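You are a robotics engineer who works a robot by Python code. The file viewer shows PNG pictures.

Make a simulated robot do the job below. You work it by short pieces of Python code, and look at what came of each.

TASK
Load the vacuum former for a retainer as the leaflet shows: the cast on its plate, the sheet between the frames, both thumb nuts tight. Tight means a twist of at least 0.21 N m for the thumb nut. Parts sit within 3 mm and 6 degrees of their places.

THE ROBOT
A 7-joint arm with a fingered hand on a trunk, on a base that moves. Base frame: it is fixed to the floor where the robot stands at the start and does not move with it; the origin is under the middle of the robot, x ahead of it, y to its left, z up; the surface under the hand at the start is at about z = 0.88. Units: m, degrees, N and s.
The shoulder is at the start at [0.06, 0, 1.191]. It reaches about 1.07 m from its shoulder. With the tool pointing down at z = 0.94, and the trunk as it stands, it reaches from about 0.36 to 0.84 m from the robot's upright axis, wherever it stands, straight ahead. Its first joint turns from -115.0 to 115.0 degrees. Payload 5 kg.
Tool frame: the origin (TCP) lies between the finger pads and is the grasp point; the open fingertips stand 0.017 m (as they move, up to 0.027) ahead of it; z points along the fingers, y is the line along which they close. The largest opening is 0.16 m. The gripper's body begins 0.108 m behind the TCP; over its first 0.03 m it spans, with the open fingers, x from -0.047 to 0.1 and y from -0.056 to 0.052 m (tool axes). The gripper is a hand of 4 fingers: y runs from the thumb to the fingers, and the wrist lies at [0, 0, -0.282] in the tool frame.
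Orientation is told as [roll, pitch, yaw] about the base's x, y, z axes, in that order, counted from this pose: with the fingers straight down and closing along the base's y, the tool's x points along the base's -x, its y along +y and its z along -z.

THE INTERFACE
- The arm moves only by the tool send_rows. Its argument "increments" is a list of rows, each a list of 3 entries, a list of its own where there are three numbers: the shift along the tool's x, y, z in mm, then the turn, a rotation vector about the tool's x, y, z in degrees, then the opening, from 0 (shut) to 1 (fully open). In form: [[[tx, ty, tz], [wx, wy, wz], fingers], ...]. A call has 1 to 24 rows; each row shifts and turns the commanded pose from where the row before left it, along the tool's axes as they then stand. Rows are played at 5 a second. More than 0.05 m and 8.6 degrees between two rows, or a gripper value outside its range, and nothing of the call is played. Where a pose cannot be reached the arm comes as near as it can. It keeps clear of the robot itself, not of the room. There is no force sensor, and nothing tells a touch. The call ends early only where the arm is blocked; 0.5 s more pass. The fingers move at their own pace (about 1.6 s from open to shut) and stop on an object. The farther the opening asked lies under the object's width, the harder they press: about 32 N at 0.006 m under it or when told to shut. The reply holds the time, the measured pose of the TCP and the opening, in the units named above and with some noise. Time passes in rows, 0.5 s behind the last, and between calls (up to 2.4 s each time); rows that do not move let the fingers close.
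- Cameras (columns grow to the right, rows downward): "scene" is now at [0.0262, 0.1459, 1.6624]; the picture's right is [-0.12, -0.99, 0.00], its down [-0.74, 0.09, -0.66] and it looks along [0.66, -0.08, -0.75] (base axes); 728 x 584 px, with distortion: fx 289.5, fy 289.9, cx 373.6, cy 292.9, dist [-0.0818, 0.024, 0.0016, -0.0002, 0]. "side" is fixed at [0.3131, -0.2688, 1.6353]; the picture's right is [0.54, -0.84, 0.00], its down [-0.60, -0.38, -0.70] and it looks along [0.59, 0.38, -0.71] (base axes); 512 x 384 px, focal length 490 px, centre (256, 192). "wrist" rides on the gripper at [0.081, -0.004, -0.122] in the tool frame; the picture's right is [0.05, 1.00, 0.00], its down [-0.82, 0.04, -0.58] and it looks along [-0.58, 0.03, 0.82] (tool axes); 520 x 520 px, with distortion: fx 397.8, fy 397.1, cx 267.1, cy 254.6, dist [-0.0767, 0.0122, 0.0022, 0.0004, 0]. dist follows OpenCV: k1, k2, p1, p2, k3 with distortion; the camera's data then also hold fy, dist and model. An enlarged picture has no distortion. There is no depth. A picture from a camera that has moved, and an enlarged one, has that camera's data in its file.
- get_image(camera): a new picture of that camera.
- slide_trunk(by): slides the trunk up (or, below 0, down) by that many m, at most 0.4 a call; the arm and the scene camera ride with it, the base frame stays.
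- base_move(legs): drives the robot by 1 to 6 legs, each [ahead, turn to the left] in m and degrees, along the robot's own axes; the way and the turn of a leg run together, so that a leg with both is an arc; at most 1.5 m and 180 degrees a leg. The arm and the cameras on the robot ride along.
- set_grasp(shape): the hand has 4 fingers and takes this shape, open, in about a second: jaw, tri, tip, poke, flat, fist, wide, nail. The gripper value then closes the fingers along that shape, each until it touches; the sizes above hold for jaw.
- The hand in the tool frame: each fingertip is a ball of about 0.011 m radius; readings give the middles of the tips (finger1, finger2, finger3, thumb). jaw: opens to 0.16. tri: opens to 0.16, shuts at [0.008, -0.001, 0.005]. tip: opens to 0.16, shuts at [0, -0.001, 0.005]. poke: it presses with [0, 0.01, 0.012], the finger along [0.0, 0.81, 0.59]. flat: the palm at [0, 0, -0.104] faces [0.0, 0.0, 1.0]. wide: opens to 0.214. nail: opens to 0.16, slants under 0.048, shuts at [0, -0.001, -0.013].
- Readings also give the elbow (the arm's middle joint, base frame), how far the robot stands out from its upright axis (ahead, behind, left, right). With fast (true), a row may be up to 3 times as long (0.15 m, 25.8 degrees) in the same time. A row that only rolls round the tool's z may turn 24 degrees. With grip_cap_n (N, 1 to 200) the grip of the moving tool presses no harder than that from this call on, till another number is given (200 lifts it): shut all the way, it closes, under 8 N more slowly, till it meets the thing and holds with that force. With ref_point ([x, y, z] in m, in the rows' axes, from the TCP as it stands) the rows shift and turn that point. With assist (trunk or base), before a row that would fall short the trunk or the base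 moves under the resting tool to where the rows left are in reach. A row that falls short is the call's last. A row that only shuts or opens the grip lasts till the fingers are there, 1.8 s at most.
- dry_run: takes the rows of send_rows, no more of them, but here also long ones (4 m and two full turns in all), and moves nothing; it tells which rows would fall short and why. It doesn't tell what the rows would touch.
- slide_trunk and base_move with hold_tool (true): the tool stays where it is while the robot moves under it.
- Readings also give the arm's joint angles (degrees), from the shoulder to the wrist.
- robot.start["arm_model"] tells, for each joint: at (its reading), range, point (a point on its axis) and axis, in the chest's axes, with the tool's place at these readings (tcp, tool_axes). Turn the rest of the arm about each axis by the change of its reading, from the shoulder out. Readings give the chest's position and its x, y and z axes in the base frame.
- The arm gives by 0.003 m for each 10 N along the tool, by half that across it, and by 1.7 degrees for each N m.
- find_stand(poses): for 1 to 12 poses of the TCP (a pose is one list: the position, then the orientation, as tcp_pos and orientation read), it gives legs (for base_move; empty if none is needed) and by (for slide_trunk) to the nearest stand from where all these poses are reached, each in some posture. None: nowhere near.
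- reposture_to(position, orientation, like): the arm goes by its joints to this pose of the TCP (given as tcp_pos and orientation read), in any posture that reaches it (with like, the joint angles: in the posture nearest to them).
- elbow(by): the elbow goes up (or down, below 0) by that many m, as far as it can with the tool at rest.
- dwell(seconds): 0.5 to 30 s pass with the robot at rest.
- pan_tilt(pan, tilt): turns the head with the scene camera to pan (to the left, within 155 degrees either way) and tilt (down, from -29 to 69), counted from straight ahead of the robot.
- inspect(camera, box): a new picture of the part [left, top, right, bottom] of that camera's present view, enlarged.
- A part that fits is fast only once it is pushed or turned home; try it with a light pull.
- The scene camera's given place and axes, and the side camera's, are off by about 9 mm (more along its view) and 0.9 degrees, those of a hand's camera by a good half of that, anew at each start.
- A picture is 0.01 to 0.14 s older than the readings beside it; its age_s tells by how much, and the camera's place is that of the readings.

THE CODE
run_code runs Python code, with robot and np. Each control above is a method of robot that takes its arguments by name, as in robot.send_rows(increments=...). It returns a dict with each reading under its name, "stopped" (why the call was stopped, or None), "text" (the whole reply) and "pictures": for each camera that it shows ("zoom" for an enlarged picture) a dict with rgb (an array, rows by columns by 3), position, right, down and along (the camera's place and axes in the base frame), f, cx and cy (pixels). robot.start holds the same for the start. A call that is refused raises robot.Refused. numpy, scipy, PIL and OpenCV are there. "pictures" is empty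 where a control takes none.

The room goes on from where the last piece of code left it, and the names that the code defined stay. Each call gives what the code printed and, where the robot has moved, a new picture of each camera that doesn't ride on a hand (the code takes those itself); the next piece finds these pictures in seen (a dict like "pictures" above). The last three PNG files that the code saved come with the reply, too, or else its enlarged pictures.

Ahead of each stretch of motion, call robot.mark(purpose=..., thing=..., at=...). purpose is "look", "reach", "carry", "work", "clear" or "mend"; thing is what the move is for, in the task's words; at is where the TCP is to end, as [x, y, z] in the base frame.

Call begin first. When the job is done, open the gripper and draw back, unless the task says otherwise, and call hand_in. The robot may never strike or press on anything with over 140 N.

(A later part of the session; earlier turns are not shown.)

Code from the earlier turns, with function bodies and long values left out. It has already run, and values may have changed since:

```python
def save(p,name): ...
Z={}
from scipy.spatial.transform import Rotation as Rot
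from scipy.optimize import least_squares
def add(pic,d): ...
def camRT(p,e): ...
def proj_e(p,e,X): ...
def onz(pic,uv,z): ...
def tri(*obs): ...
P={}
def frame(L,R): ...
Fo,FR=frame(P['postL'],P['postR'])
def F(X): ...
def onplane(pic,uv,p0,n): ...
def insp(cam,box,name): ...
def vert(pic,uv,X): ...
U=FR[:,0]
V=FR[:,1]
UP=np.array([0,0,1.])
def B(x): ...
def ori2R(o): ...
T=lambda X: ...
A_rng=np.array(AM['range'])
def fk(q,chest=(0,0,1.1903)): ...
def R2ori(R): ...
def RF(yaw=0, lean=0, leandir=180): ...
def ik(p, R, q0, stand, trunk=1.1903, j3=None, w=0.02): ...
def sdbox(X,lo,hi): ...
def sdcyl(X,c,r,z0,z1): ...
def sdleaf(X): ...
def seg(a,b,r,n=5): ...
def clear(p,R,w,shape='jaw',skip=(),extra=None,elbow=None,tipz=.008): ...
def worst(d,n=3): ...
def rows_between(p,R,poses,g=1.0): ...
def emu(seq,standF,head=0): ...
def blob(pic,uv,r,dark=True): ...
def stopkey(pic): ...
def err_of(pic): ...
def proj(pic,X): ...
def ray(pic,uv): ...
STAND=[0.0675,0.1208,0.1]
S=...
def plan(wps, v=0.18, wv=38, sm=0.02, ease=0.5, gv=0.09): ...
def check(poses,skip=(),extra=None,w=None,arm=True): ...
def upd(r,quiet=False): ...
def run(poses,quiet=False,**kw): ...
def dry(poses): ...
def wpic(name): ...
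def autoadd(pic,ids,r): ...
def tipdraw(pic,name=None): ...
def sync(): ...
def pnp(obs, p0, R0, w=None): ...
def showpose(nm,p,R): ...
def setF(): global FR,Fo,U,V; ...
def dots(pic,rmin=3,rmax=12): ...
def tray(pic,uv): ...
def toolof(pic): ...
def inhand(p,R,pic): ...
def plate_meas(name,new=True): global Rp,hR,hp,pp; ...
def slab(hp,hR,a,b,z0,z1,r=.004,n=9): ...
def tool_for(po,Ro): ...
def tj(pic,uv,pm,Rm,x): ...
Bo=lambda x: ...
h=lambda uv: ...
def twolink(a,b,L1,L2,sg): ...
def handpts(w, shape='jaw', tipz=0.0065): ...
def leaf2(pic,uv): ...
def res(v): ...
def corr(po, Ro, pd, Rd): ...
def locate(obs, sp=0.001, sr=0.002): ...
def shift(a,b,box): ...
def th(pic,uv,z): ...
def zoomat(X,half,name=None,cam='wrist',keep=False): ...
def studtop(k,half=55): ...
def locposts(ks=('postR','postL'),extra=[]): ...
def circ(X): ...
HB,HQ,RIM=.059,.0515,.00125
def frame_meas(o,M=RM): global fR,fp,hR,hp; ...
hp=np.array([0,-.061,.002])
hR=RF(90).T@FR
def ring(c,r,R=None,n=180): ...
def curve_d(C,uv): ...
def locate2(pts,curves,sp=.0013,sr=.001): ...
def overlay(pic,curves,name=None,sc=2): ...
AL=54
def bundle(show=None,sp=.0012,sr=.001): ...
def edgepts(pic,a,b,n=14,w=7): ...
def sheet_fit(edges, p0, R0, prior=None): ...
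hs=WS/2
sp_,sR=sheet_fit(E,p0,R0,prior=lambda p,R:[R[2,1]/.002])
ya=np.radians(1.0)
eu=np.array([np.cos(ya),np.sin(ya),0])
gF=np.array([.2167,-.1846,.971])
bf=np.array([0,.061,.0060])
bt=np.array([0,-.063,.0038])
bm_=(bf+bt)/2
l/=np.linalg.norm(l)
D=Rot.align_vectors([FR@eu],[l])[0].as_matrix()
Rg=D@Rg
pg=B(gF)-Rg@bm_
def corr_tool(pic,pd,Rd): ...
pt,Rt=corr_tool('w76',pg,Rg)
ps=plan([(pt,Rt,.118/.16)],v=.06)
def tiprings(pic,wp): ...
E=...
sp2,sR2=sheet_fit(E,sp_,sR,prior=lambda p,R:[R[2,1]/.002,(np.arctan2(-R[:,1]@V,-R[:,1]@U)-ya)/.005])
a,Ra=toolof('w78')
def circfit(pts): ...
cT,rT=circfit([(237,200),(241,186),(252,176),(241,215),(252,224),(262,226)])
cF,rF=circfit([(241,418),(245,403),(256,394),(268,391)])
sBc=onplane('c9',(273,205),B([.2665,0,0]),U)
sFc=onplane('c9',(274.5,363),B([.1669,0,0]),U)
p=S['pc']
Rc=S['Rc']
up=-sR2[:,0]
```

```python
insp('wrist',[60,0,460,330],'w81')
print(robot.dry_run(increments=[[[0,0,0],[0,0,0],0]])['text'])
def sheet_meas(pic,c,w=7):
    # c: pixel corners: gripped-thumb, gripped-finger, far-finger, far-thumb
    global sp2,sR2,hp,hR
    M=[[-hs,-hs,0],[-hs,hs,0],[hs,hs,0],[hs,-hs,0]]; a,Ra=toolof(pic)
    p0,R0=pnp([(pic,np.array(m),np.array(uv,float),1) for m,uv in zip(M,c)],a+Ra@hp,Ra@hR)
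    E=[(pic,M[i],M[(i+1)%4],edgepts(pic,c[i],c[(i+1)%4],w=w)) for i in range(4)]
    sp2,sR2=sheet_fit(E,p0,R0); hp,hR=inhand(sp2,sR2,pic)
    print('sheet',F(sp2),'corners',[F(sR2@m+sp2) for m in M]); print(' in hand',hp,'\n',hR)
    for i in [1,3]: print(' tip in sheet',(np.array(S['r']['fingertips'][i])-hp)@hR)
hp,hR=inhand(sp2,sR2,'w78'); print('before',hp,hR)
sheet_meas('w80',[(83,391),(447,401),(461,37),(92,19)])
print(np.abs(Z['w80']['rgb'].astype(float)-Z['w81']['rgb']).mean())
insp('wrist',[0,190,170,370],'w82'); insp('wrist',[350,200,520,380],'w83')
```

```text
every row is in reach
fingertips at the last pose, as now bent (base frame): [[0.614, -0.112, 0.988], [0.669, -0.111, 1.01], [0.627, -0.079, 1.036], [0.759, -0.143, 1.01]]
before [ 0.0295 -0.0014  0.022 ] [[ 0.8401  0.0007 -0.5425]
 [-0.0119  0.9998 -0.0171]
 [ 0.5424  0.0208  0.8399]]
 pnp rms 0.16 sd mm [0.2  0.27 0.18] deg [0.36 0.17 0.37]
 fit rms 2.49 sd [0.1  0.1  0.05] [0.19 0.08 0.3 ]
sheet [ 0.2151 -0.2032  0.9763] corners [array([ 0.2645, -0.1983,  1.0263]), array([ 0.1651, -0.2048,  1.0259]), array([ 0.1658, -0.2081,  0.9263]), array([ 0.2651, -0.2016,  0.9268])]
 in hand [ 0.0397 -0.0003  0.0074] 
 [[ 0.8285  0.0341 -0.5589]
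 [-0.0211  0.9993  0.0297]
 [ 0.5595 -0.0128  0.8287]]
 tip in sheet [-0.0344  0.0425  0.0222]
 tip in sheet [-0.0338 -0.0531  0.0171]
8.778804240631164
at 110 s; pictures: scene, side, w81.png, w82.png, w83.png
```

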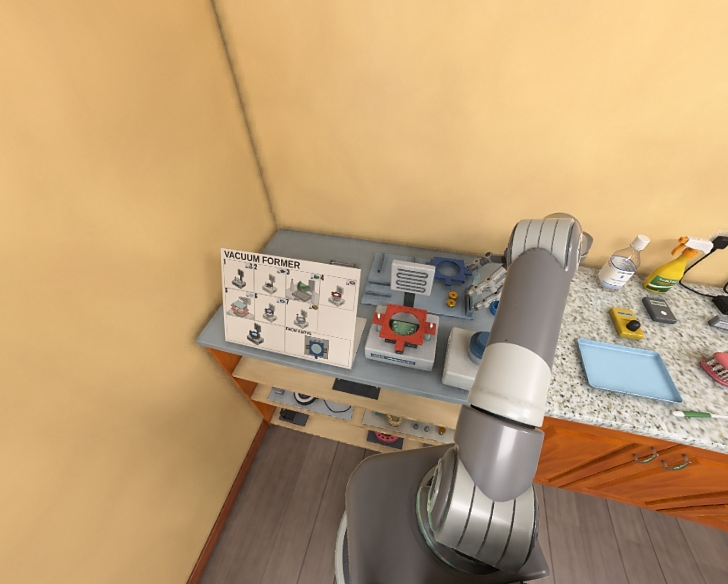

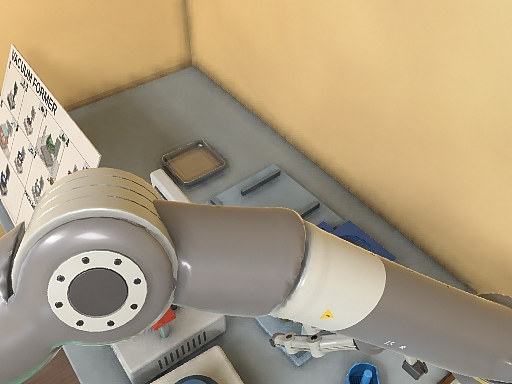

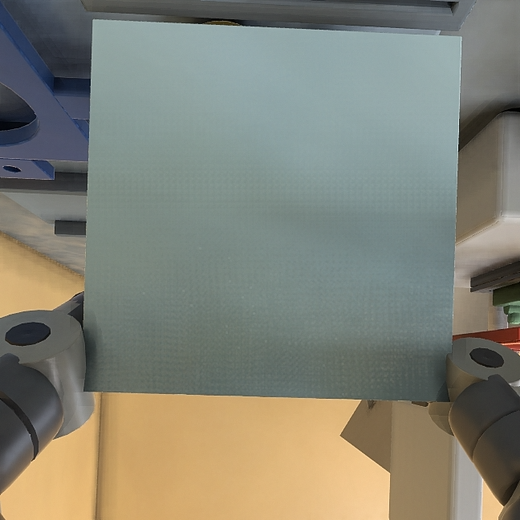

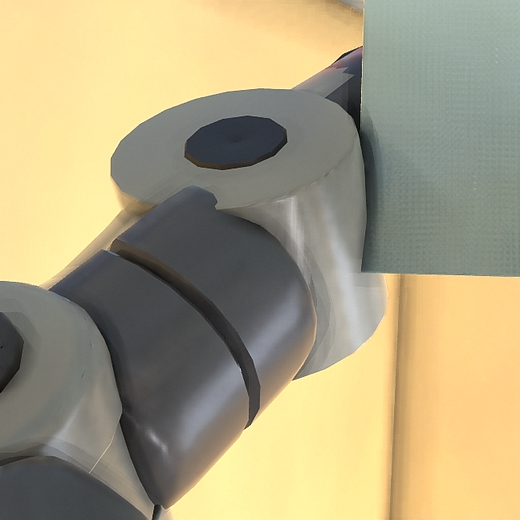

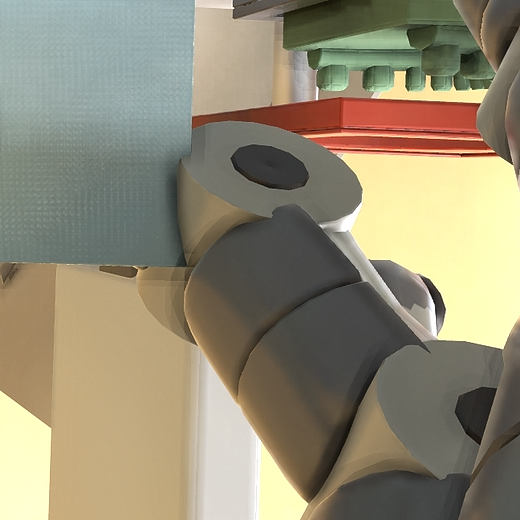

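```python
print('holder top',[F(tri(*o)) for o in [(('s6',(176,323)),('w78',(468,143)),('c9',(264,478))),(('s6',(407,152)),('w78',(68,119)))]])
zh=.9135
print([F(onz('s6',p,zh)) for p in [(137,286),(176,323),(407,152),(172,299),(165,291),(382,143)]])
a,Ra=toolof('w80'); print('tool',F(a),'cmd',F(S['pc']),'pm',F(S['pm']))
print('scene: holder',[F(onz('c10',p,zh)) for p in [(244,484),(284,486),(263,473),(271,473)]],'sheet bottom front',F(onplane('c10',(288,458),B([.1658,0,0]),U)),'top back',F(onplane('c10',(331,152),B([.2645,0,0]),U)))
```

```text
holder top [array([ 0.1604, -0.1991,  0.9144]), array([ 0.2733, -0.1975,  0.9139])]
[array([ 0.158 , -0.18  ,  0.9135]), array([ 0.1602, -0.199 ,  0.9135]), array([ 0.2726, -0.1974,  0.9135]), array([ 0.1648, -0.1911,  0.9135]), array([ 0.1648, -0.1873,  0.9135]), array([ 0.2678, -0.1891,  0.9135])]
tool [ 0.2148 -0.1859  1.0128] cmd [ 0.2131 -0.1857  1.0132] pm [ 0.2146 -0.1872  1.0119]
scene: holder [array([ 0.1565, -0.1902,  0.9135]), array([ 0.1596, -0.2081,  0.9135]), array([ 0.1652, -0.1986,  0.9135]), array([ 0.1661, -0.2022,  0.9135])] sheet bottom front [ 0.1658 -0.2068  0.9261] top back [ 0.2645 -0.2008  1.0264]
at 110 s; pictures: none, as the robot has not moved
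```

```python
insp('scene',[452,275,500,320],'c11'); insp('scene',[360,245,480,325],'c12'); wpic('w84')
print([F(onz('c10',p,zh)) for p in [(238,307),(244,484),(259,382),(263,473)]])
print([F(onz('c9',p,zh)) for p in [(223,303),(224,476),(264,478)]])
```

```text
[array([ 0.2713, -0.1847,  0.9135]), array([ 0.1565, -0.1902,  0.9135]), array([ 0.2226, -0.1958,  0.9135]), array([ 0.1652, -0.1986,  0.9135])]
[array([ 0.2724, -0.1774,  0.9135]), array([ 0.1592, -0.1811,  0.9135]), array([ 0.1622, -0.1991,  0.9135])]
at 110 s; pictures: c11.png, c12.png, w84.png
```

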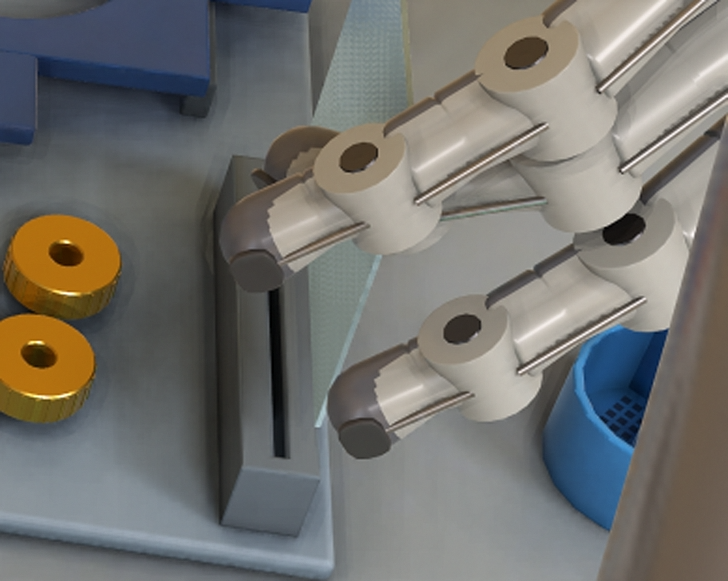

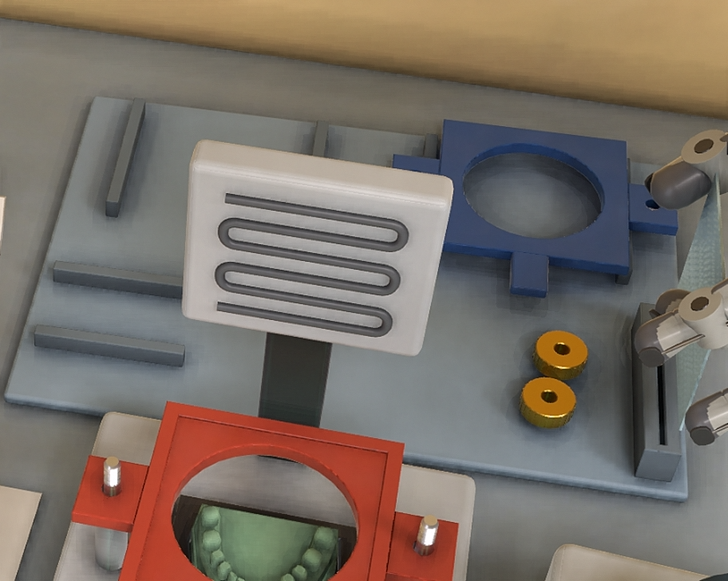

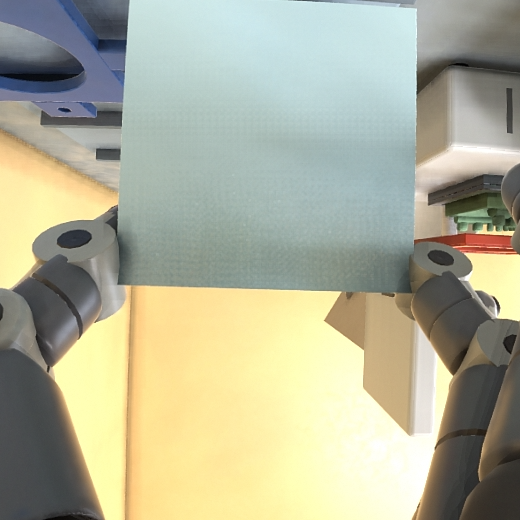

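```python
robot.mark(purpose='mend',thing='sheet',at=list(S['pc']-[0,0,.024]))
D=Rot.from_euler('z',-.7,degrees=True).as_matrix()
p,Rc=corr(sp2,sR2,sp2+V*.0012,D@sR2); dn=D@sR2[:,0]
r=run([(p+dn*z,Rc,0) for z in [.003,.008,.0115,.0135]],grip_cap_n=5)
insp('wrist',[60,0,460,330],'w85'); insp('scene',[440,245,525,325],'c13')
```

```text
t 111.2 stopped None F [ 0.2157 -0.186   0.9997] ori [1.7, -54.0, 69.4] w 0.0915 q [27.8, 60.9, -26.4, 68.2, -73.1, -118.2, -7.9] tr 1.1919
  meas-cmd mm [ 2.3 -1.1 -0. ] deg [0.28 0.24 0.68] tips [[0.0297, 0.0968, 0.0033], [0.0005, 0.0451, 0.0057], [-0.0298, 0.0973, 0.0041], [-0.0005, -0.0521, 0.0041]]
at 111 s; pictures: scene, side, w85.png, c13.png
```

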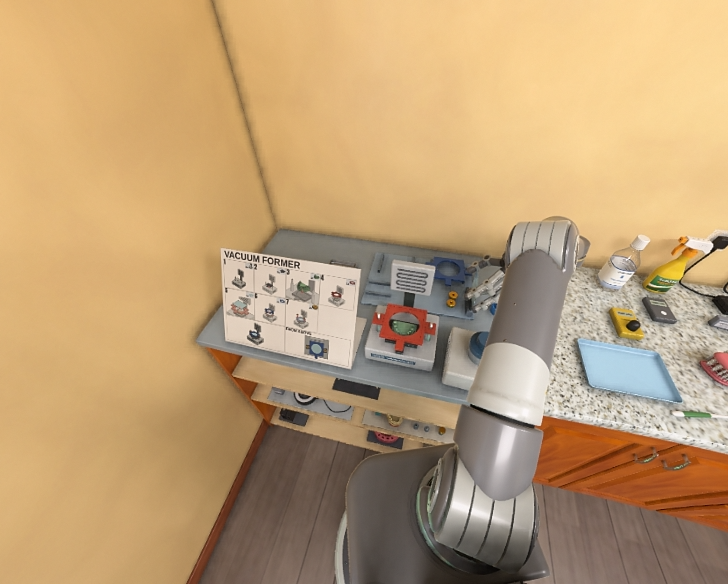

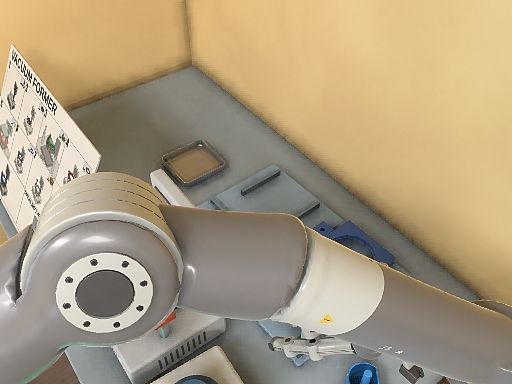

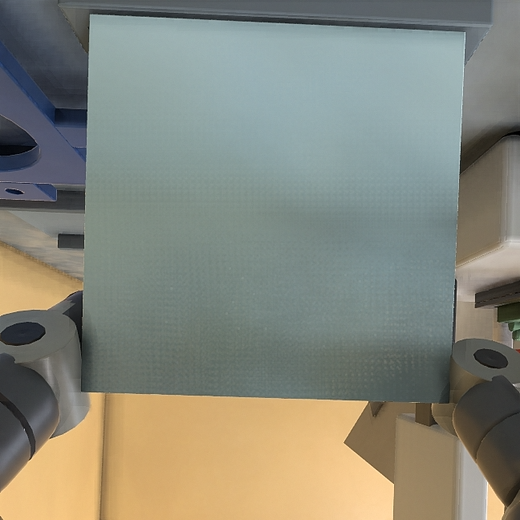

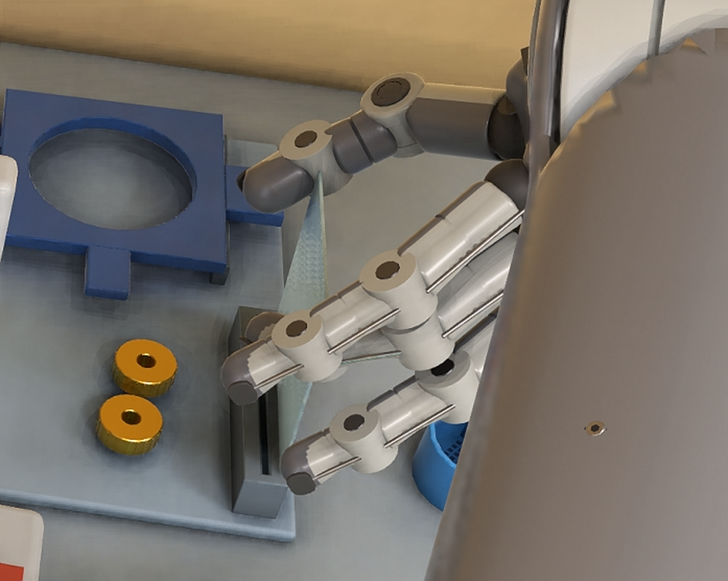

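```python
p=S['pc']; Rc=S['Rc']
r=run([(p+dn*z,Rc,0) for z in [.002,.005,.008,.0105,.0115]])
insp('wrist',[60,0,460,360],'w86'); insp('scene',[440,245,525,325],'c14')
```

```text
t 112.7 stopped None F [ 0.2155 -0.1853  0.9891] ori [1.4, -54.0, 69.6] w 0.0722 q [27.7, 61.8, -26.6, 68.2, -73.0, -117.5, -9.1] tr 1.1919
  meas-cmd mm [ 2.  -0.   0.9] deg [0.28 0.07 0.64] tips [[0.0301, 0.0982, 0.0022], [0.0002, 0.0443, 0.0059], [-0.03, 0.1006, 0.0021], [-0.0001, -0.0517, 0.0043]]
at 113 s; pictures: scene, side, w86.png, c14.png
```

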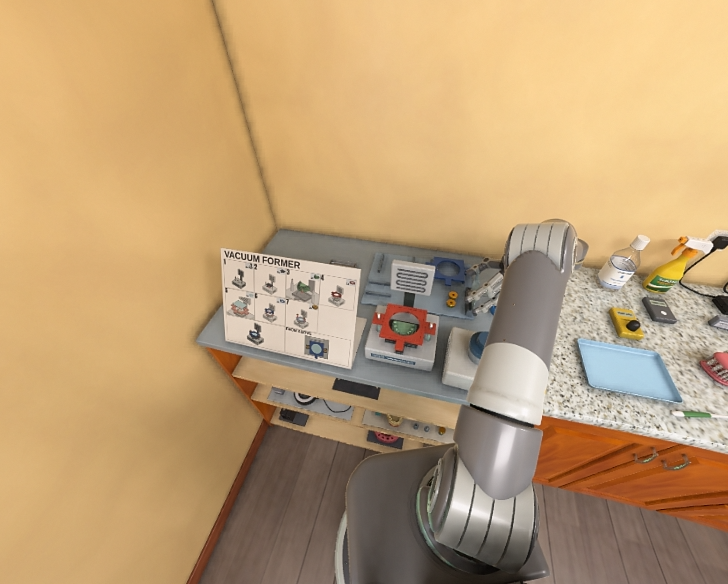

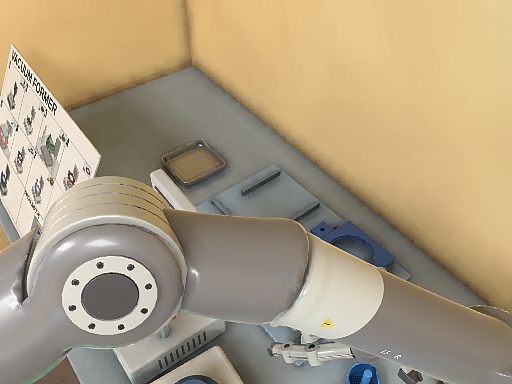

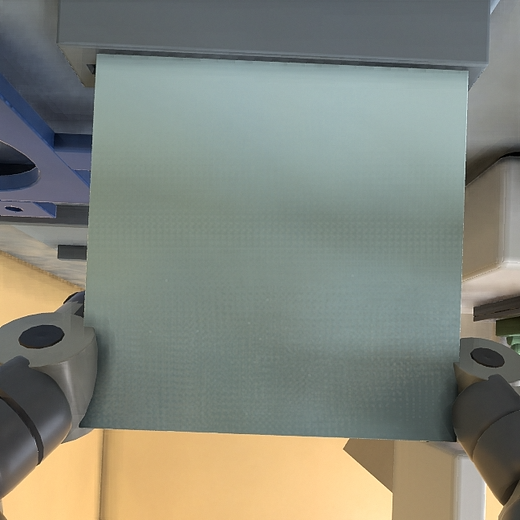

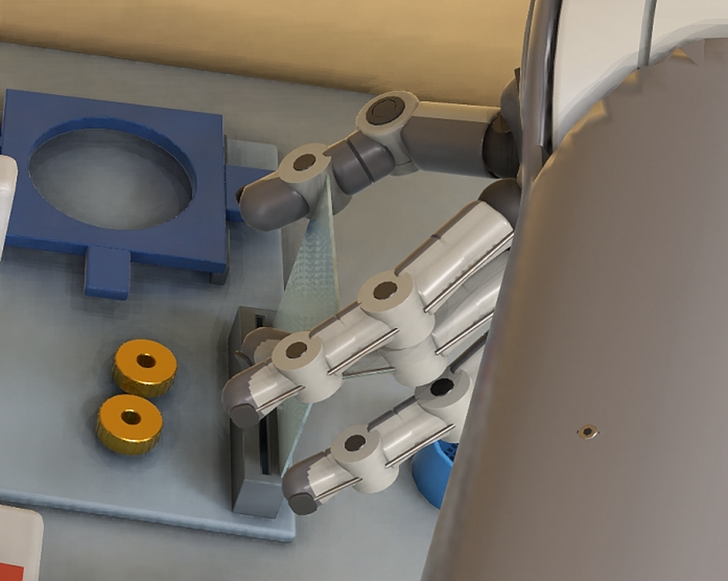

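```python
sheet_meas('w86',[(80,427),(459,441),(468,71),(97,54)],w=3)
robot.mark(purpose='carry',thing='sheet',at=list(B([-.033,0,1.02])))
p=S['pc']; Rc=S['Rc']
r=run([(p-dn*z,Rc,0) for z in [.002,.008,.018,.028,.032]],grip_cap_n=7)
insp('wrist',[60,0,460,360],'w87'); insp('scene',[440,245,525,325],'c15')
```

```text
pnp rms 0.41 sd mm [0.19 0.26 0.18] deg [0.35 0.16 0.37]
 fit rms 1.27 sd [0.06 0.09 0.05] [0.17 0.07 0.15]
sheet [ 0.214  -0.2047  0.9637] corners [array([ 0.2637, -0.2026,  1.0135]), array([ 0.1642, -0.2069,  1.0135]), array([ 0.1642, -0.2069,  0.9139]), array([ 0.2637, -0.2026,  0.9139])]
 in hand [0.0329 0.0015 0.0002] 
 [[ 0.8087  0.0197 -0.5878]
 [-0.0133  0.9998  0.0151]
 [ 0.588  -0.0044  0.8088]]
 tip in sheet [-0.0237  0.0421  0.0245]
 tip in sheet [-0.0236 -0.0538  0.0219]
t 114.0 stopped None F [ 0.2147 -0.1842  1.0206] ori [1.5, -53.9, 69.4] w 0.0707 q [27.9, 58.8, -25.9, 68.7, -73.6, -119.0, -6.2] tr 1.1919
  meas-cmd mm [1.4 0.1 0.4] deg [0.18 0.13 0.52] tips [[0.03, 0.0946, 0.0037], [-0.0003, 0.0425, 0.0061], [-0.0294, 0.0949, 0.0043], [-0.0008, -0.0513, 0.0043]]
at 114 s; pictures: scene, side, w87.png, c15.png
```

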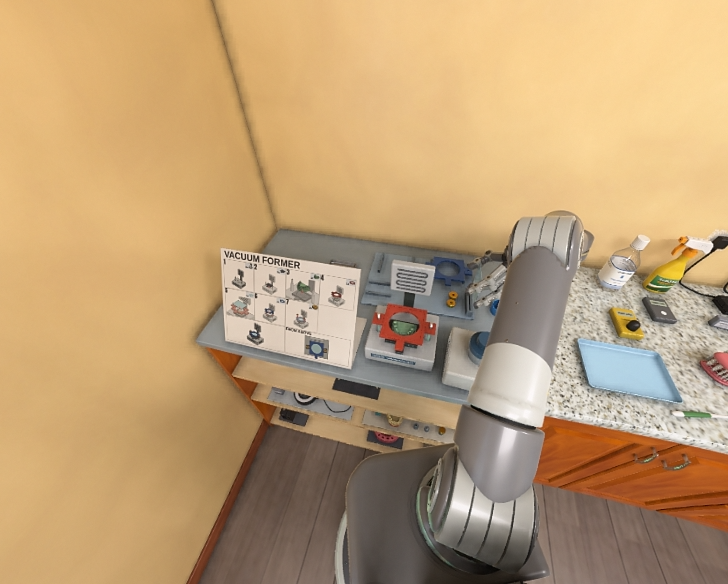

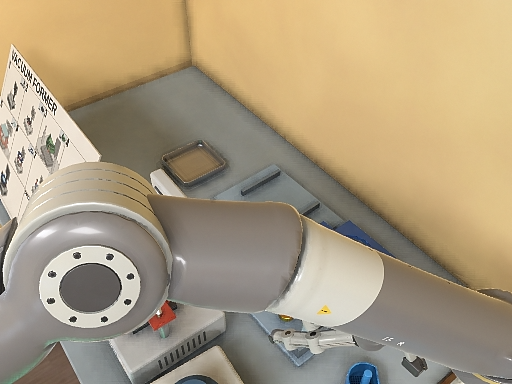

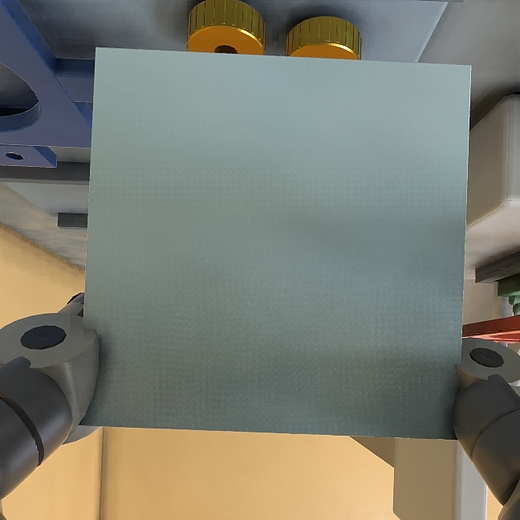

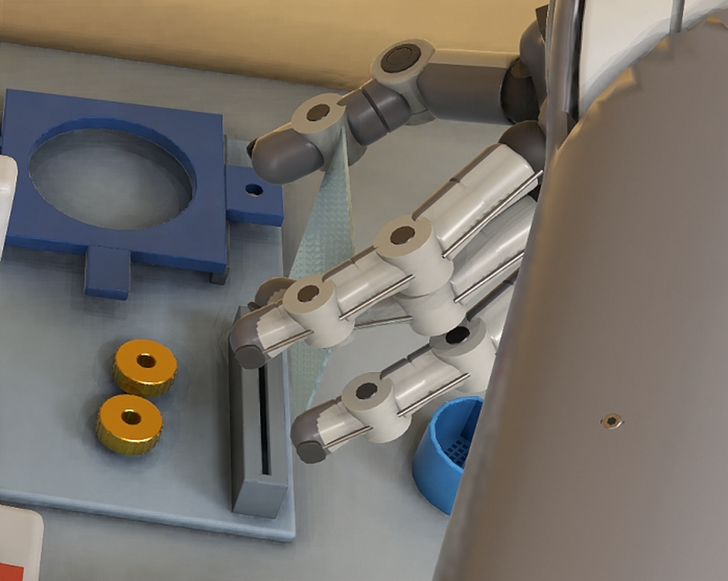

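```python
sheet_meas('w87',[(80,425),(461,439),(471,66),(96,47)],w=3)
_hp0=handpts
def handpts(w,shape='jaw',tipz=.0065):
    if shape!='tip': return _hp0(w,shape,tipz)
    ys=list(w) if hasattr(w,'__len__') else [.124,w/2+.011,.124,-w/2-.013]
    H=_hp0([ys[1]]*3+[ys[3]],'jaw',tipz); H=np.r_[H[12:24],H[36:]]
    for x,y in[(.03,ys[0]),(-.03,ys[2])]:
        z=np.interp(y,[.095,.1,.117,.125],[.004,.002,-.009,-.014]); H=np.r_[H,seg([x,.04,-.113],[x,y,z],.012,12)]
    return H
tipy=[t[1] for t in S['r']['fingertips']]
ex=slab(hp,hR,(-hs,hs),(-hs,hs),0,.0016,r=.0008)
# red frame in the refreshed calibration
locate([('w73',P['postR'],(116,10),1.0)]) if False else None
REDc=B([.0004,.0004,0]); ZR=.9980
def sheetpose(tau,ufar,zfar,v=0.):
    t=np.radians(tau); R=FR@np.array([[np.cos(t),0,-np.sin(t)],[0,-1,0],[-np.sin(t),0,-np.cos(t)]]).T
    return B([ufar,v,zfar])-R@np.array([hs,0,.0015]),R
for tau in [26,28,30]:
    pt,Rt=tool_for(*sheetpose(tau,.05,ZR)); print(tau,F(pt),[F(pt+Rt@np.array(t)) for t in S['r']['fingertips']],worst(clear(pt,Rt,tipy,'tip'),5),'| open',worst(clear(pt,Rt,.108,'tip'),4))
pt,Rt=tool_for(*sheetpose(29,.040,ZR+.022))
f=F(S['pc'])
ps=plan([(B([f[0]-.01,f[1],1.11]),RF(95,46,275),0),(B([.10,-.19,1.15]),RF(115,22,275),0),(B([-.03,-.14,1.15]),RF(150,5,200),0),(B([-.055,-.02,1.12]),Rt,0),(B([-.05,0,1.08]),Rt,0),(pt,Rt,0)],v=[.15,.16,.16,.15,.12,.08],wv=30)
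_=check(ps,extra=ex,w=tipy,skip=['sheet']); dry(ps)
```

```text
pnp rms 0.45 sd mm [0.19 0.26 0.18] deg [0.35 0.16 0.37]
 fit rms 1.25 sd [0.06 0.08 0.05] [0.16 0.07 0.14]
sheet [ 0.2136 -0.2043  0.9928] corners [array([ 0.2635, -0.2019,  1.0424]), array([ 0.164 , -0.2061,  1.0428]), array([ 0.1636, -0.2067,  0.9432]), array([ 0.2631, -0.2026,  0.9428])]
 in hand [ 0.0341  0.0017 -0.0003] 
 [[ 0.8126  0.0175 -0.5826]
 [-0.0128  0.9998  0.0122]
 [ 0.5827 -0.0024  0.8127]]
 tip in sheet [-0.0248  0.0402  0.0257]
 tip in sheet [-0.025  -0.0536  0.0234]
26 [-0.0277  0.0023  1.0152] [array([ 0.0009, -0.0928,  1.0161]), array([-0.0276, -0.0402,  1.0089]), array([-0.0575, -0.0921,  1.0055]), array([-0.0269,  0.0536,  1.0111])] red:-3 postR:-2 cast:15 postL:17 heater:25 | open red:-2 postL:9 postR:15 heater:25
28 [-0.027   0.0023  1.0179] [array([ 0.0016, -0.0928,  1.0178]), array([-0.0272, -0.0402,  1.0116]), array([-0.0572, -0.0921,  1.0093]), array([-0.0264,  0.0536,  1.0138])] postR:-1 red:-0 postL:16 cast:18 heater:20 | open red:0 postL:9 postR:15 heater:20
30 [-0.0263  0.0023  1.0206] [array([ 0.0023, -0.0928,  1.0194]), array([-0.0267, -0.0402,  1.0143]), array([-0.0567, -0.0921,  1.013 ]), array([-0.0258,  0.0536,  1.0164])] postR:1 red:2 heater:14 postL:16 cast:21 | open red:3 postL:8 postR:14 heater:14
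28 rows; clear postR:13 red:21 postL:27 heater:29 cup:31 | ik err 0.0 [ 108.  -18.  106.  129. -144.  -48.  -73.]
every row is in reach
at 114 s; pictures: scene, side
```

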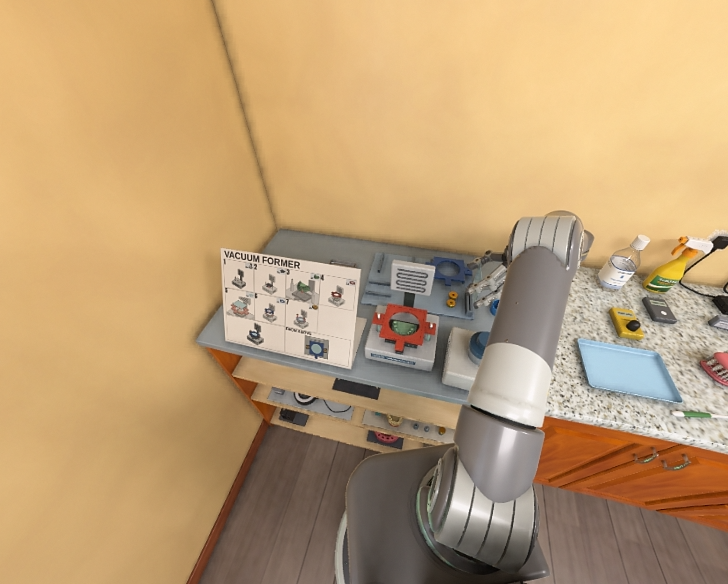

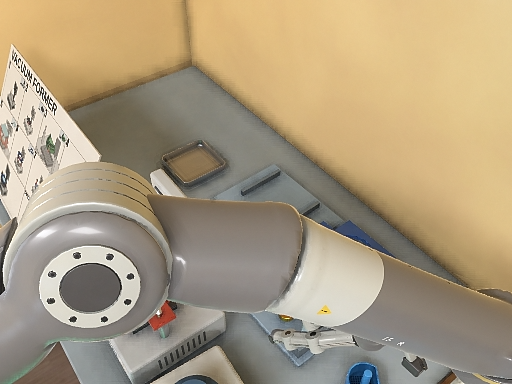

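```python
def ik(p,R,q0,stand,trunk=1.1903,j3=None,w=0.02):
    Rb=Rot.from_euler('z',stand[2],degrees=True).as_matrix(); tb=np.array([stand[0],stand[1],0])
    pl=Rb.T@(p-tb); Rl=Rb.T@R; q0=np.array(q0,float); qr=q0.copy()
    if j3 is not None: qr[2]=j3
    def res(q):
        a,b,_=fk(q,(0,0,trunk)); lim=np.maximum(0,q-(A_rng[:,1]-10))+np.maximum(0,A_rng[:,0]+10-q)
        return np.r_[(a-pl)*1000,Rot.from_matrix(b@Rl.T).as_rotvec()*300,(q-qr)*.01,lim*.04]
    s=least_squares(res,np.clip(q0,A_rng[:,0]+.1,A_rng[:,1]-.1),bounds=(A_rng[:,0],A_rng[:,1]))
    return s.x,np.linalg.norm(s.fun[:6]),fk(s.x,(0,0,trunk))[2]@Rb.T+tb
q=S['q'].copy()
for i,(p_,R_,g_) in enumerate(ps):
    q,e,pts=ik(p_,R_,q,STAND,1.1919)
    if i%2==1: print(i,F(p_).round(3),q.round(),round(e,1),'elbow',F(pts[3]).round(2))
pf,Rf=tool_for(*sheetpose(28,.05,ZR)); print(ik(pf,Rf,q,STAND,1.1919)[:2])
```

```text
1 [ 0.211 -0.184  1.04 ] [  27.   56.  -27.   70.  -75. -119.   -6.] 0.0 elbow [-0.08 -0.21  1.38]
3 [ 0.203 -0.184  1.092] [  24.   50.  -30.   71.  -79. -120.   -3.] 0.0 elbow [-0.1  -0.2   1.41]
5 [ 0.175 -0.186  1.121] [  17.   43.  -36.   77.  -86. -118.  -10.] 0.0 elbow [-0.13 -0.17  1.45]
7 [ 0.136 -0.188  1.136] [   7.   36.  -45.   86.  -96. -110.  -22.] 0.0 elbow [-0.17 -0.13  1.49]
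9 [ 0.098 -0.187  1.148] [  -4.   28.  -52.   95. -108.  -99.  -32.] 0.0 elbow [-0.22 -0.1   1.52]
11 [ 0.062 -0.175  1.15 ] [ -16.   20.  -57.  104. -121.  -89.  -40.] 0.0 elbow [-0.27 -0.1   1.55]
13 [ 0.025 -0.161  1.15 ] [ -27.   10.  -59.  112. -138.  -78.  -43.] 0.0 elbow [-0.33 -0.12  1.57]
15 [-0.011 -0.147  1.15 ] [ -29.   -3.  -50.  120. -159.  -69.  -37.] 0.0 elbow [-0.39 -0.18  1.58]
17 [-0.034 -0.117  1.144] [  -6.   -7.  -20.  125. -164.  -66.  -39.] 0.0 elbow [-0.42 -0.18  1.58]
19 [-0.045 -0.07   1.132] [  12.   -6.    5.  127. -163.  -62.  -46.] 0.0 elbow [-0.42 -0.16  1.58]
21 [-0.052 -0.026  1.116] [  29.   -5.   29.  128. -164.  -59.  -51.] 0.0 elbow [-0.41 -0.14  1.58]
23 [-0.049 -0.003  1.082] [  88.   -9.   88.  129. -156.  -53.  -60.] 0.0 elbow [-0.4  -0.09  1.57]
25 [-0.04   0.002  1.052] [ 107.  -14.  105.  129. -151.  -49.  -67.] 0.0 elbow [-0.39 -0.06  1.57]
27 [-0.037  0.002  1.041] [ 110.  -17.  108.  129. -147.  -48.  -71.] 0.0 elbow [-0.38 -0.04  1.56]
(array([ 112.    ,  -18.    ,  110.2577,  131.446 , -145.0808,  -41.9587,  -75.4437]), np.float64(10.166459559933534))
at 114 s; pictures: none, as the robot has not moved
```

```python
def emul(ps,tr,q=None,every=3):
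    q=S['q'].copy() if q is None else q
    for i,(p_,R_,g_) in enumerate(ps):
        q,e,pts=ik(p_,R_,q,STAND,tr)
        if i%every==every-1 or i==len(ps)-1: print(i,F(p_).round(3),q.round(),round(e,1))
    return q
keep=S['pc'].copy(),S['tr']
for dz in [.08,.11]:
    S['pc']=keep[0]+[0,0,dz]; S['tr']=keep[1]+dz
    ps=plan([(B([.11,-.19,1.115]),RF(108,24,280),0),(B([0,-.135,1.10]),RF(130,4,280),0),(B([-.035,-.06,1.09]),RF(158,3,180),0),(B([-.045,-.005,1.075]),Rt,0),(pt,Rt,0)],v=[.15,.15,.14,.12,.07],wv=30)
    _=check(ps,extra=ex,w=tipy,skip=['sheet']); q=emul(ps,S['tr']); print(ik(pf,Rf,q,STAND,S['tr'])[:2])
S['pc'],S['tr']=keep
```

```text
25 rows; clear postR:13 coil:16 heater:18 red:21 postL:27 | ik err 0.0 [ -63.   34.  -67.  132. -118.  -44.  -97.]
2 [ 0.185 -0.186  1.104] [  21.   53.  -34.   78.  -79. -114.  -15.] 0.0
5 [ 0.132 -0.189  1.112] [   5.   46.  -48.   92.  -91. -103.  -31.] 0.0
8 [ 0.073 -0.171  1.11 ] [ -15.   40.  -61.  107. -104.  -87.  -47.] 0.0
11 [ 0.011 -0.139  1.101] [ -38.   35.  -74.  122. -114.  -71.  -59.] 0.0
14 [-0.018 -0.096  1.095] [ -54.   33.  -78.  128. -119.  -62.  -70.] 0.0
17 [-0.036 -0.05   1.087] [ -64.   31.  -79.  132. -122.  -55.  -80.] 0.0
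20 [-0.043 -0.009  1.072] [ -69.   31.  -75.  133. -123.  -48.  -92.] 0.0
23 [-0.037  0.002  1.043] [ -63.   33.  -68.  133. -118.  -44.  -97.] 0.0
24 [-0.037  0.002  1.041] [ -63.   34.  -67.  132. -118.  -44.  -97.] 0.0
(array([ -58.2376,   35.9339,  -62.0626,  132.1122, -113.5158,  -40.2225, -102.8457]), np.float64(0.0006097728940632615))
25 rows; clear postR:13 coil:16 heater:18 red:21 postL:27 | ik err 0.0 [ -61.   40.  -65.  133. -107.  -44. -106.]
2 [ 0.185 -0.186  1.126] [  20.   54.  -34.   78.  -79. -114.  -16.] 0.0
5 [ 0.132 -0.189  1.118] [   5.   48.  -48.   92.  -90. -101.  -34.] 0.0
8 [ 0.073 -0.171  1.11 ] [ -15.   43.  -61.  108. -100.  -86.  -51.] 0.0
11 [ 0.011 -0.139  1.101] [ -37.   40.  -72.  123. -108.  -70.  -64.] 0.0
14 [-0.018 -0.096  1.095] [ -51.   39.  -76.  129. -111.  -61.  -76.] 0.0
17 [-0.036 -0.05   1.087] [ -61.   37.  -76.  133. -113.  -54.  -87.] 0.0
20 [-0.043 -0.009  1.072] [ -66.   37.  -72.  134. -112.  -47. -100.] 0.0
23 [-0.037  0.002  1.043] [ -61.   39.  -66.  133. -108.  -44. -105.] 0.0
24 [-0.037  0.002  1.041] [ -61.   40.  -65.  133. -107.  -44. -106.] 0.0
(array([ -57.0282,   42.09  ,  -60.6105,  132.2456, -102.4169,  -41.223 , -110.8089]), np.float64(0.000603229436732893))
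at 114 s; pictures: none, as the robot has not moved
```

```python
r=robot.slide_trunk(by=.08); S['pc']=S['pc']+[0,0,.08]; upd(r)
ph,Rh=tool_for(*sheetpose(29,.036,ZR+.04))
ps=plan([(B([.11,-.19,1.118]),RF(108,24,280),0),(B([0,-.135,1.11]),RF(130,4,280),0),(B([-.037,-.06,1.105]),RF(158,3,180),0),(B([-.046,-.005,1.09]),Rh,0),(ph,Rh,0)],v=[.15,.15,.14,.12,.07],wv=31)
_=check(ps,extra=ex,w=tipy,skip=['sheet']); dry(ps)
r=run(ps); wpic('w88'); insp('wrist',[60,0,460,360],'w89'); insp('side',[75,205,205,335],'s33')
```

```text
t 115.5 stopped None F [ 0.216  -0.1847  1.1001] ori [1.5, -54.0, 69.2] w 0.0707 q [27.7, 58.5, -26.4, 68.7, -73.1, -119.4, -5.7] tr 1.2682
  meas-cmd mm [ 2.7 -0.5 -0.1] deg [0.28 0.13 0.32] tips [[0.03, 0.0946, 0.0037], [-0.0003, 0.0425, 0.0061], [-0.0294, 0.0949, 0.0043], [-0.0008, -0.0513, 0.0043]]
24 rows; clear heater:17 coil:20 postR:29 postL:39 red:39 | ik err 0.0 [ -68.   32.  -73.  132. -120.  -47.  -94.]
every row is in reach
t 120.7 stopped None F [-0.0395  0.0017  1.0589] ori [-0.4, 6.5, 158.0] w 0.0707 q [-66.9, 32.1, -71.9, 132.5, -120.1, -46.5, -94.8] tr 1.2714
  meas-cmd mm [ 1.1 -0.5 -0.3] deg [0.15 0.13 0.01] tips [[0.03, 0.0946, 0.0037], [-0.0003, 0.0425, 0.0061], [-0.0294, 0.0949, 0.0043], [-0.0008, -0.0513, 0.0043]]
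at 121 s; pictures: scene, side, w88.png, w89.png, s33.png
```

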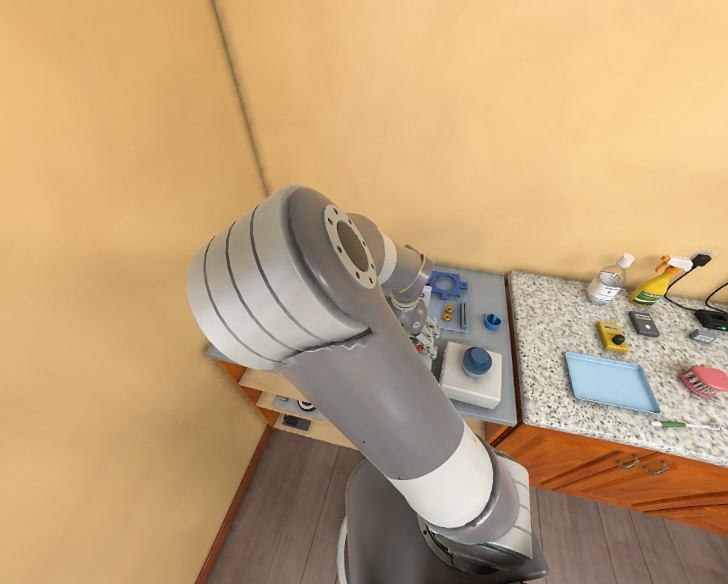

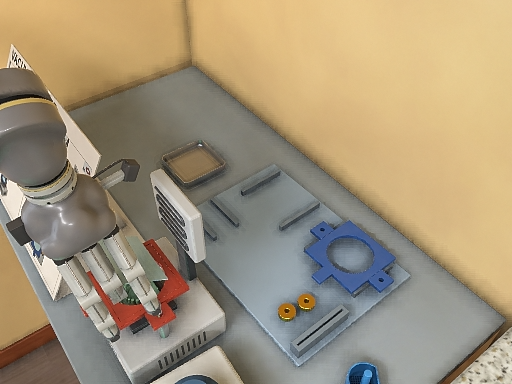

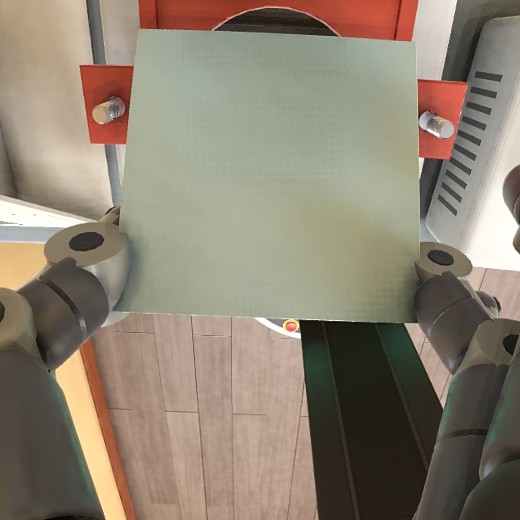

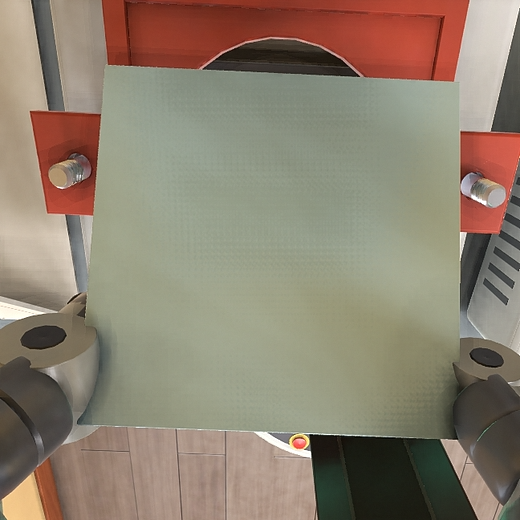

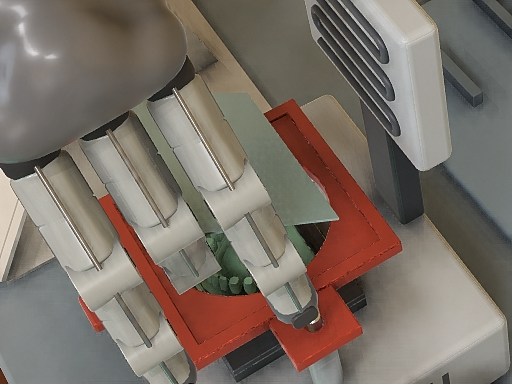

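```python
locposts()
sheet_meas('w89',[(79,424),(460,439),(458,82),(106,65)],w=3)
print('tilt',np.degrees(np.arcsin(-sR2[2,0])),'roll',np.degrees(np.arcsin(sR2[2,1])))
insp('wrist',[110,0,440,60],'w90')
ZQ=ZR+RIM
print('recess',[F(onz('w89',uv,ZQ)) for uv in [(125,2),(444,15),(128,62),(436,78)]])
print('side: far right corner',proj('s33',sR2@[hs,hs,0]+sp2),'far left',proj('s33',sR2@[hs,-hs,0]+sp2))
print('side recess',[F(onz('s33',uv,ZQ)) for uv in [(287,113),(380,243),(197,345)]])
```

```text
postR iou 0.94 at [262.8 265.2] pred [257.8 269.8]
postL iou 0.96 at [271.7 262.5] pred [269.5 271. ]
stop fix mm(F) [-0.55  0.28 -0.04] deg [0.03 0.02 0.07] res [-0.  -0.3 -0.   0.4]
 pnp rms 0.56 sd mm [0.19 0.19 0.28] deg [0.37 0.35 0.18]
 fit rms 1.68 sd [0.07 0.07 0.08] [0.16 0.16 0.07]
sheet [-0.0081  0.0003  1.0619] corners [array([-0.0494,  0.0501,  1.0897]), array([-0.0495, -0.0495,  1.0898]), array([ 0.0332, -0.0496,  1.0342]), array([0.0332, 0.05  , 1.0341])]
 in hand [0.0322 0.0016 0.0025] 
 [[ 0.7612  0.0173 -0.6483]
 [-0.0077  0.9998  0.0176]
 [ 0.6485 -0.0084  0.7612]]
 tip in sheet [-0.0227  0.0403  0.0246]
 tip in sheet [-0.0236 -0.0535  0.0219]
tilt 33.944297073947574 roll 0.09138329028423679
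recess [array([0.0518, 0.0519, 0.9992]), array([ 0.0525, -0.0517,  0.9992]), array([0.0351, 0.0525, 0.9992]), array([ 0.0347, -0.0527,  0.9992])]
side: far right corner [[339.7959 217.6561]] far left [[248.1069  91.9907]]
side recess [array([0.0521, 0.0527, 0.9992]), array([ 0.0505, -0.0521,  0.9992]), array([-0.0514, -0.05  ,  0.9992])]
at 121 s; pictures: w90.png
```

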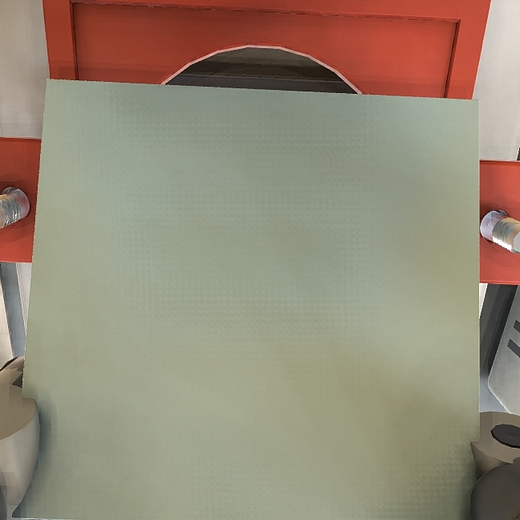

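```python
for tau in [26,27,28]:
    pt,Rt=tool_for(*sheetpose(tau,.05,ZR)); print(tau,F(pt),[F(pt+Rt@np.array(t)) for t in S['r']['fingertips']],worst(clear(pt,Rt,tipy,'tip'),5))
pd,Rd=sheetpose(27.5,.0485,ZR+.0035,v=-.0003)
pt,Rt=corr(sp2,sR2,pd,Rd)
ps=plan([(pt+[0,0,.012]-U*.002,Rt,0),(pt,Rt,0)],v=[.06,.03],wv=15); _=check(ps,w=tipy); dry(ps)
r=run(ps); locposts(); insp('wrist',[60,0,460,360],'w91'); insp('side',[105,225,205,325],'s34')
```

```text
26 [-0.0259  0.0021  1.0156] [array([ 0.0027, -0.0929,  1.0183]), array([-0.0253, -0.0403,  1.0091]), array([-0.0547, -0.0922,  1.0029]), array([-0.0249,  0.0535,  1.0118])] red:-3 postR:-0 postL:15 cast:16 heater:35
27 [-0.0256  0.0021  1.0169] [array([ 0.003 , -0.0929,  1.0191]), array([-0.0251, -0.0403,  1.0104]), array([-0.0546, -0.0922,  1.0047]), array([-0.0246,  0.0535,  1.0131])] red:-1 postR:0 postL:15 cast:17 heater:33
28 [-0.0253  0.0021  1.0182] [array([ 0.0034, -0.0929,  1.0199]), array([-0.0249, -0.0403,  1.0117]), array([-0.0545, -0.0922,  1.0066]), array([-0.0243,  0.0535,  1.0144])] red:-0 postR:1 postL:15 cast:18 heater:30
8 rows; clear red:1 postR:2 postL:16 cast:20 heater:33 | ik err 0.0 [ -61.   33.  -63.  136. -111.  -31. -109.]
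every row is in reach
t 122.7 stopped None F [-0.0263  0.0004  1.0187] ori [-0.8, 12.8, 158.2] w 0.0707 q [-60.7, 33.0, -62.1, 136.0, -111.1, -31.5, -109.6] tr 1.2714
  meas-cmd mm [ 0.7 -1.3 -0.8] deg [0.34 0.27 0.24] tips [[0.03, 0.0946, 0.0037], [-0.0003, 0.0425, 0.0061], [-0.0294, 0.0949, 0.0043], [-0.0008, -0.0513, 0.0043]]
postR iou 0.57 at [314.2 258.8] pred [320.8 265.7]
postL iou 0.96 at [265.8 261.8] pred [269.6 266.7]
stop fix mm(F) [-0.34 -0.38  0.36] deg [-0.02  0.01 -0.03] res [ 0.1  0.2 -0.  -0.1]
at 123 s; pictures: scene, side, w91.png, s34.png
```

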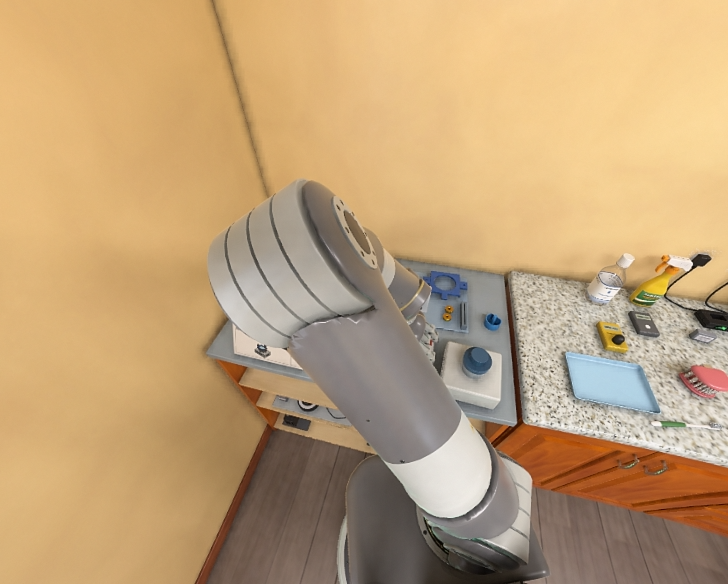

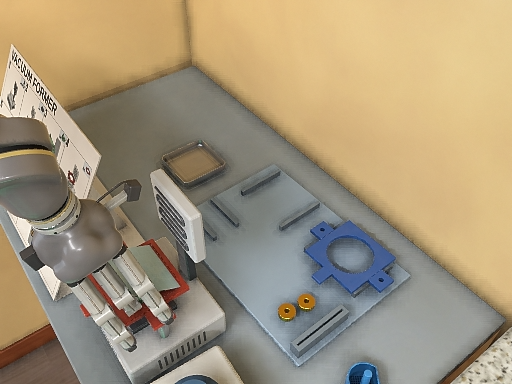

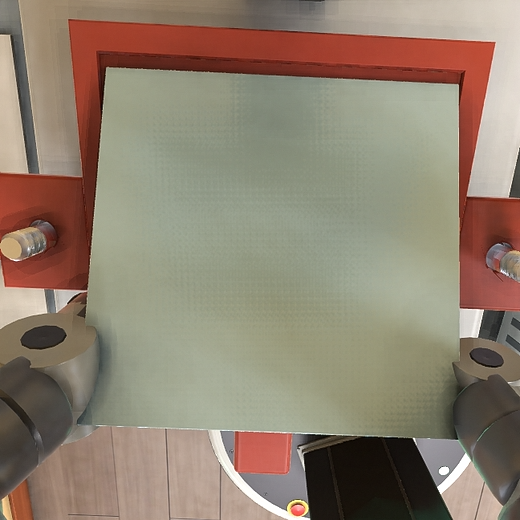

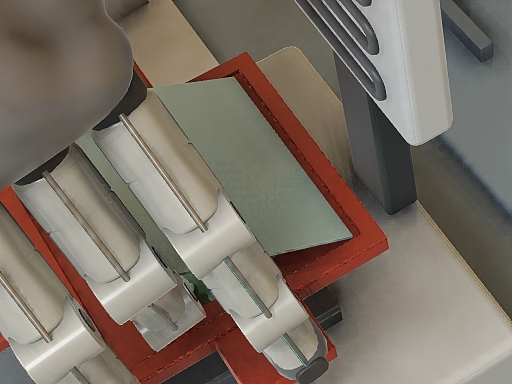

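```python
sheet_meas('w91',[(79,424),(460,439),(458,85),(106,68)],w=3)
print('tilt',np.degrees(np.arcsin(-sR2[2,0])),'roll',np.degrees(np.arcsin(sR2[2,1])))
print('recess',[F(onz('w91',uv,ZQ)) for uv in [(97,50),(465,70)]],'outer',[F(onz('w91',uv,ZQ)) for uv in [(69,19),(495,42)]])
print('far corners by both',F(tri(('w91',(106,68)),('s34',(233,77)))),F(tri(('w91',(458,85)),('s34',(352,236)))))
print('recess by both',F(tri(('w91',(97,50)),('s34',(240,68)))),F(tri(('w91',(465,70)),('s34',(362,234)))))
a,Ra=toolof('w91'); print([F(a+Ra@np.array(t)) for t in S['r']['fingertips']])
```

```text
pnp rms 0.44 sd mm [0.18 0.19 0.28] deg [0.37 0.35 0.17]
 fit rms 1.44 sd [0.07 0.06 0.08] [0.14 0.16 0.06]
sheet [ 0.0045 -0.0004  1.0243] corners [array([-0.0395,  0.0492,  1.048 ]), array([-0.0394, -0.0504,  1.0475]), array([ 0.0484, -0.0501,  1.0006]), array([0.0483, 0.0495, 1.001 ])]
 in hand [0.0319 0.0017 0.0027] 
 [[ 0.7556  0.0165 -0.6548]
 [-0.0094  0.9999  0.0143]
 [ 0.655  -0.0046  0.7556]]
 tip in sheet [-0.0225  0.0403  0.0242]
 tip in sheet [-0.0232 -0.0535  0.0218]
tilt 28.132684075399887 roll -0.26502306128370284
recess [array([0.0525, 0.0521, 0.9992]), array([ 0.0521, -0.0517,  0.9992])] outer [array([0.0595, 0.0592, 0.9992]), array([ 0.0592, -0.0587,  0.9992])]
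far corners by both [0.048  0.0495 1.0009] [ 0.0483 -0.05    1.0007]
recess by both [0.0522 0.0512 1.002 ] [ 0.052  -0.0513  1.0004]
[array([ 0.0016, -0.0933,  1.0217]), array([-0.0267, -0.0407,  1.0134]), array([-0.0562, -0.0926,  1.008 ]), array([-0.0263,  0.0531,  1.0162])]
at 123 s; pictures: none, as the robot has not moved
```

```python
p0_=S['pc']; Rc=S['Rc']
p1=p0_+FR@np.array([.0026,.0003,-.0005]); p2=p0_+FR@np.array([.0026,.0003,-.0024])
r=run([(p1,Rc,0),(p2,Rc,0),(p2,Rc,0)],grip_cap_n=2,quiet=True)
r=run([(p2,Rc,.078/.16),(p2,Rc,.084/.16),(p2-V*.0003,Rc,.089/.16)])
locposts(('postL',)); insp('wrist',[60,0,460,360],'w92'); insp('side',[105,225,205,325],'s35')
```

```text
t 125.6 stopped None F [-0.0239  0.0012  1.0169] ori [-0.7, 12.8, 158.3] w 0.0872 q [-59.9, 33.4, -61.5, 135.5, -110.8, -31.6, -109.9] tr 1.2714
  meas-cmd mm [ 0.5 -0.5 -0.2] deg [0.24 0.27 0.32] tips [[0.0301, 0.1241, -0.0142], [-0.0006, 0.053, 0.0058], [-0.0301, 0.1243, -0.0138], [0.0007, -0.0568, 0.0032]]
postL iou 0.97 at [255.3 254.5] pred [268.7 267. ]
stop fix mm(F) [-0.89 -0.73 -0.18] deg [-0.03  0.03  0.02] res [0.1 0.1]
at 126 s; pictures: scene, side, w92.png, s35.png
```

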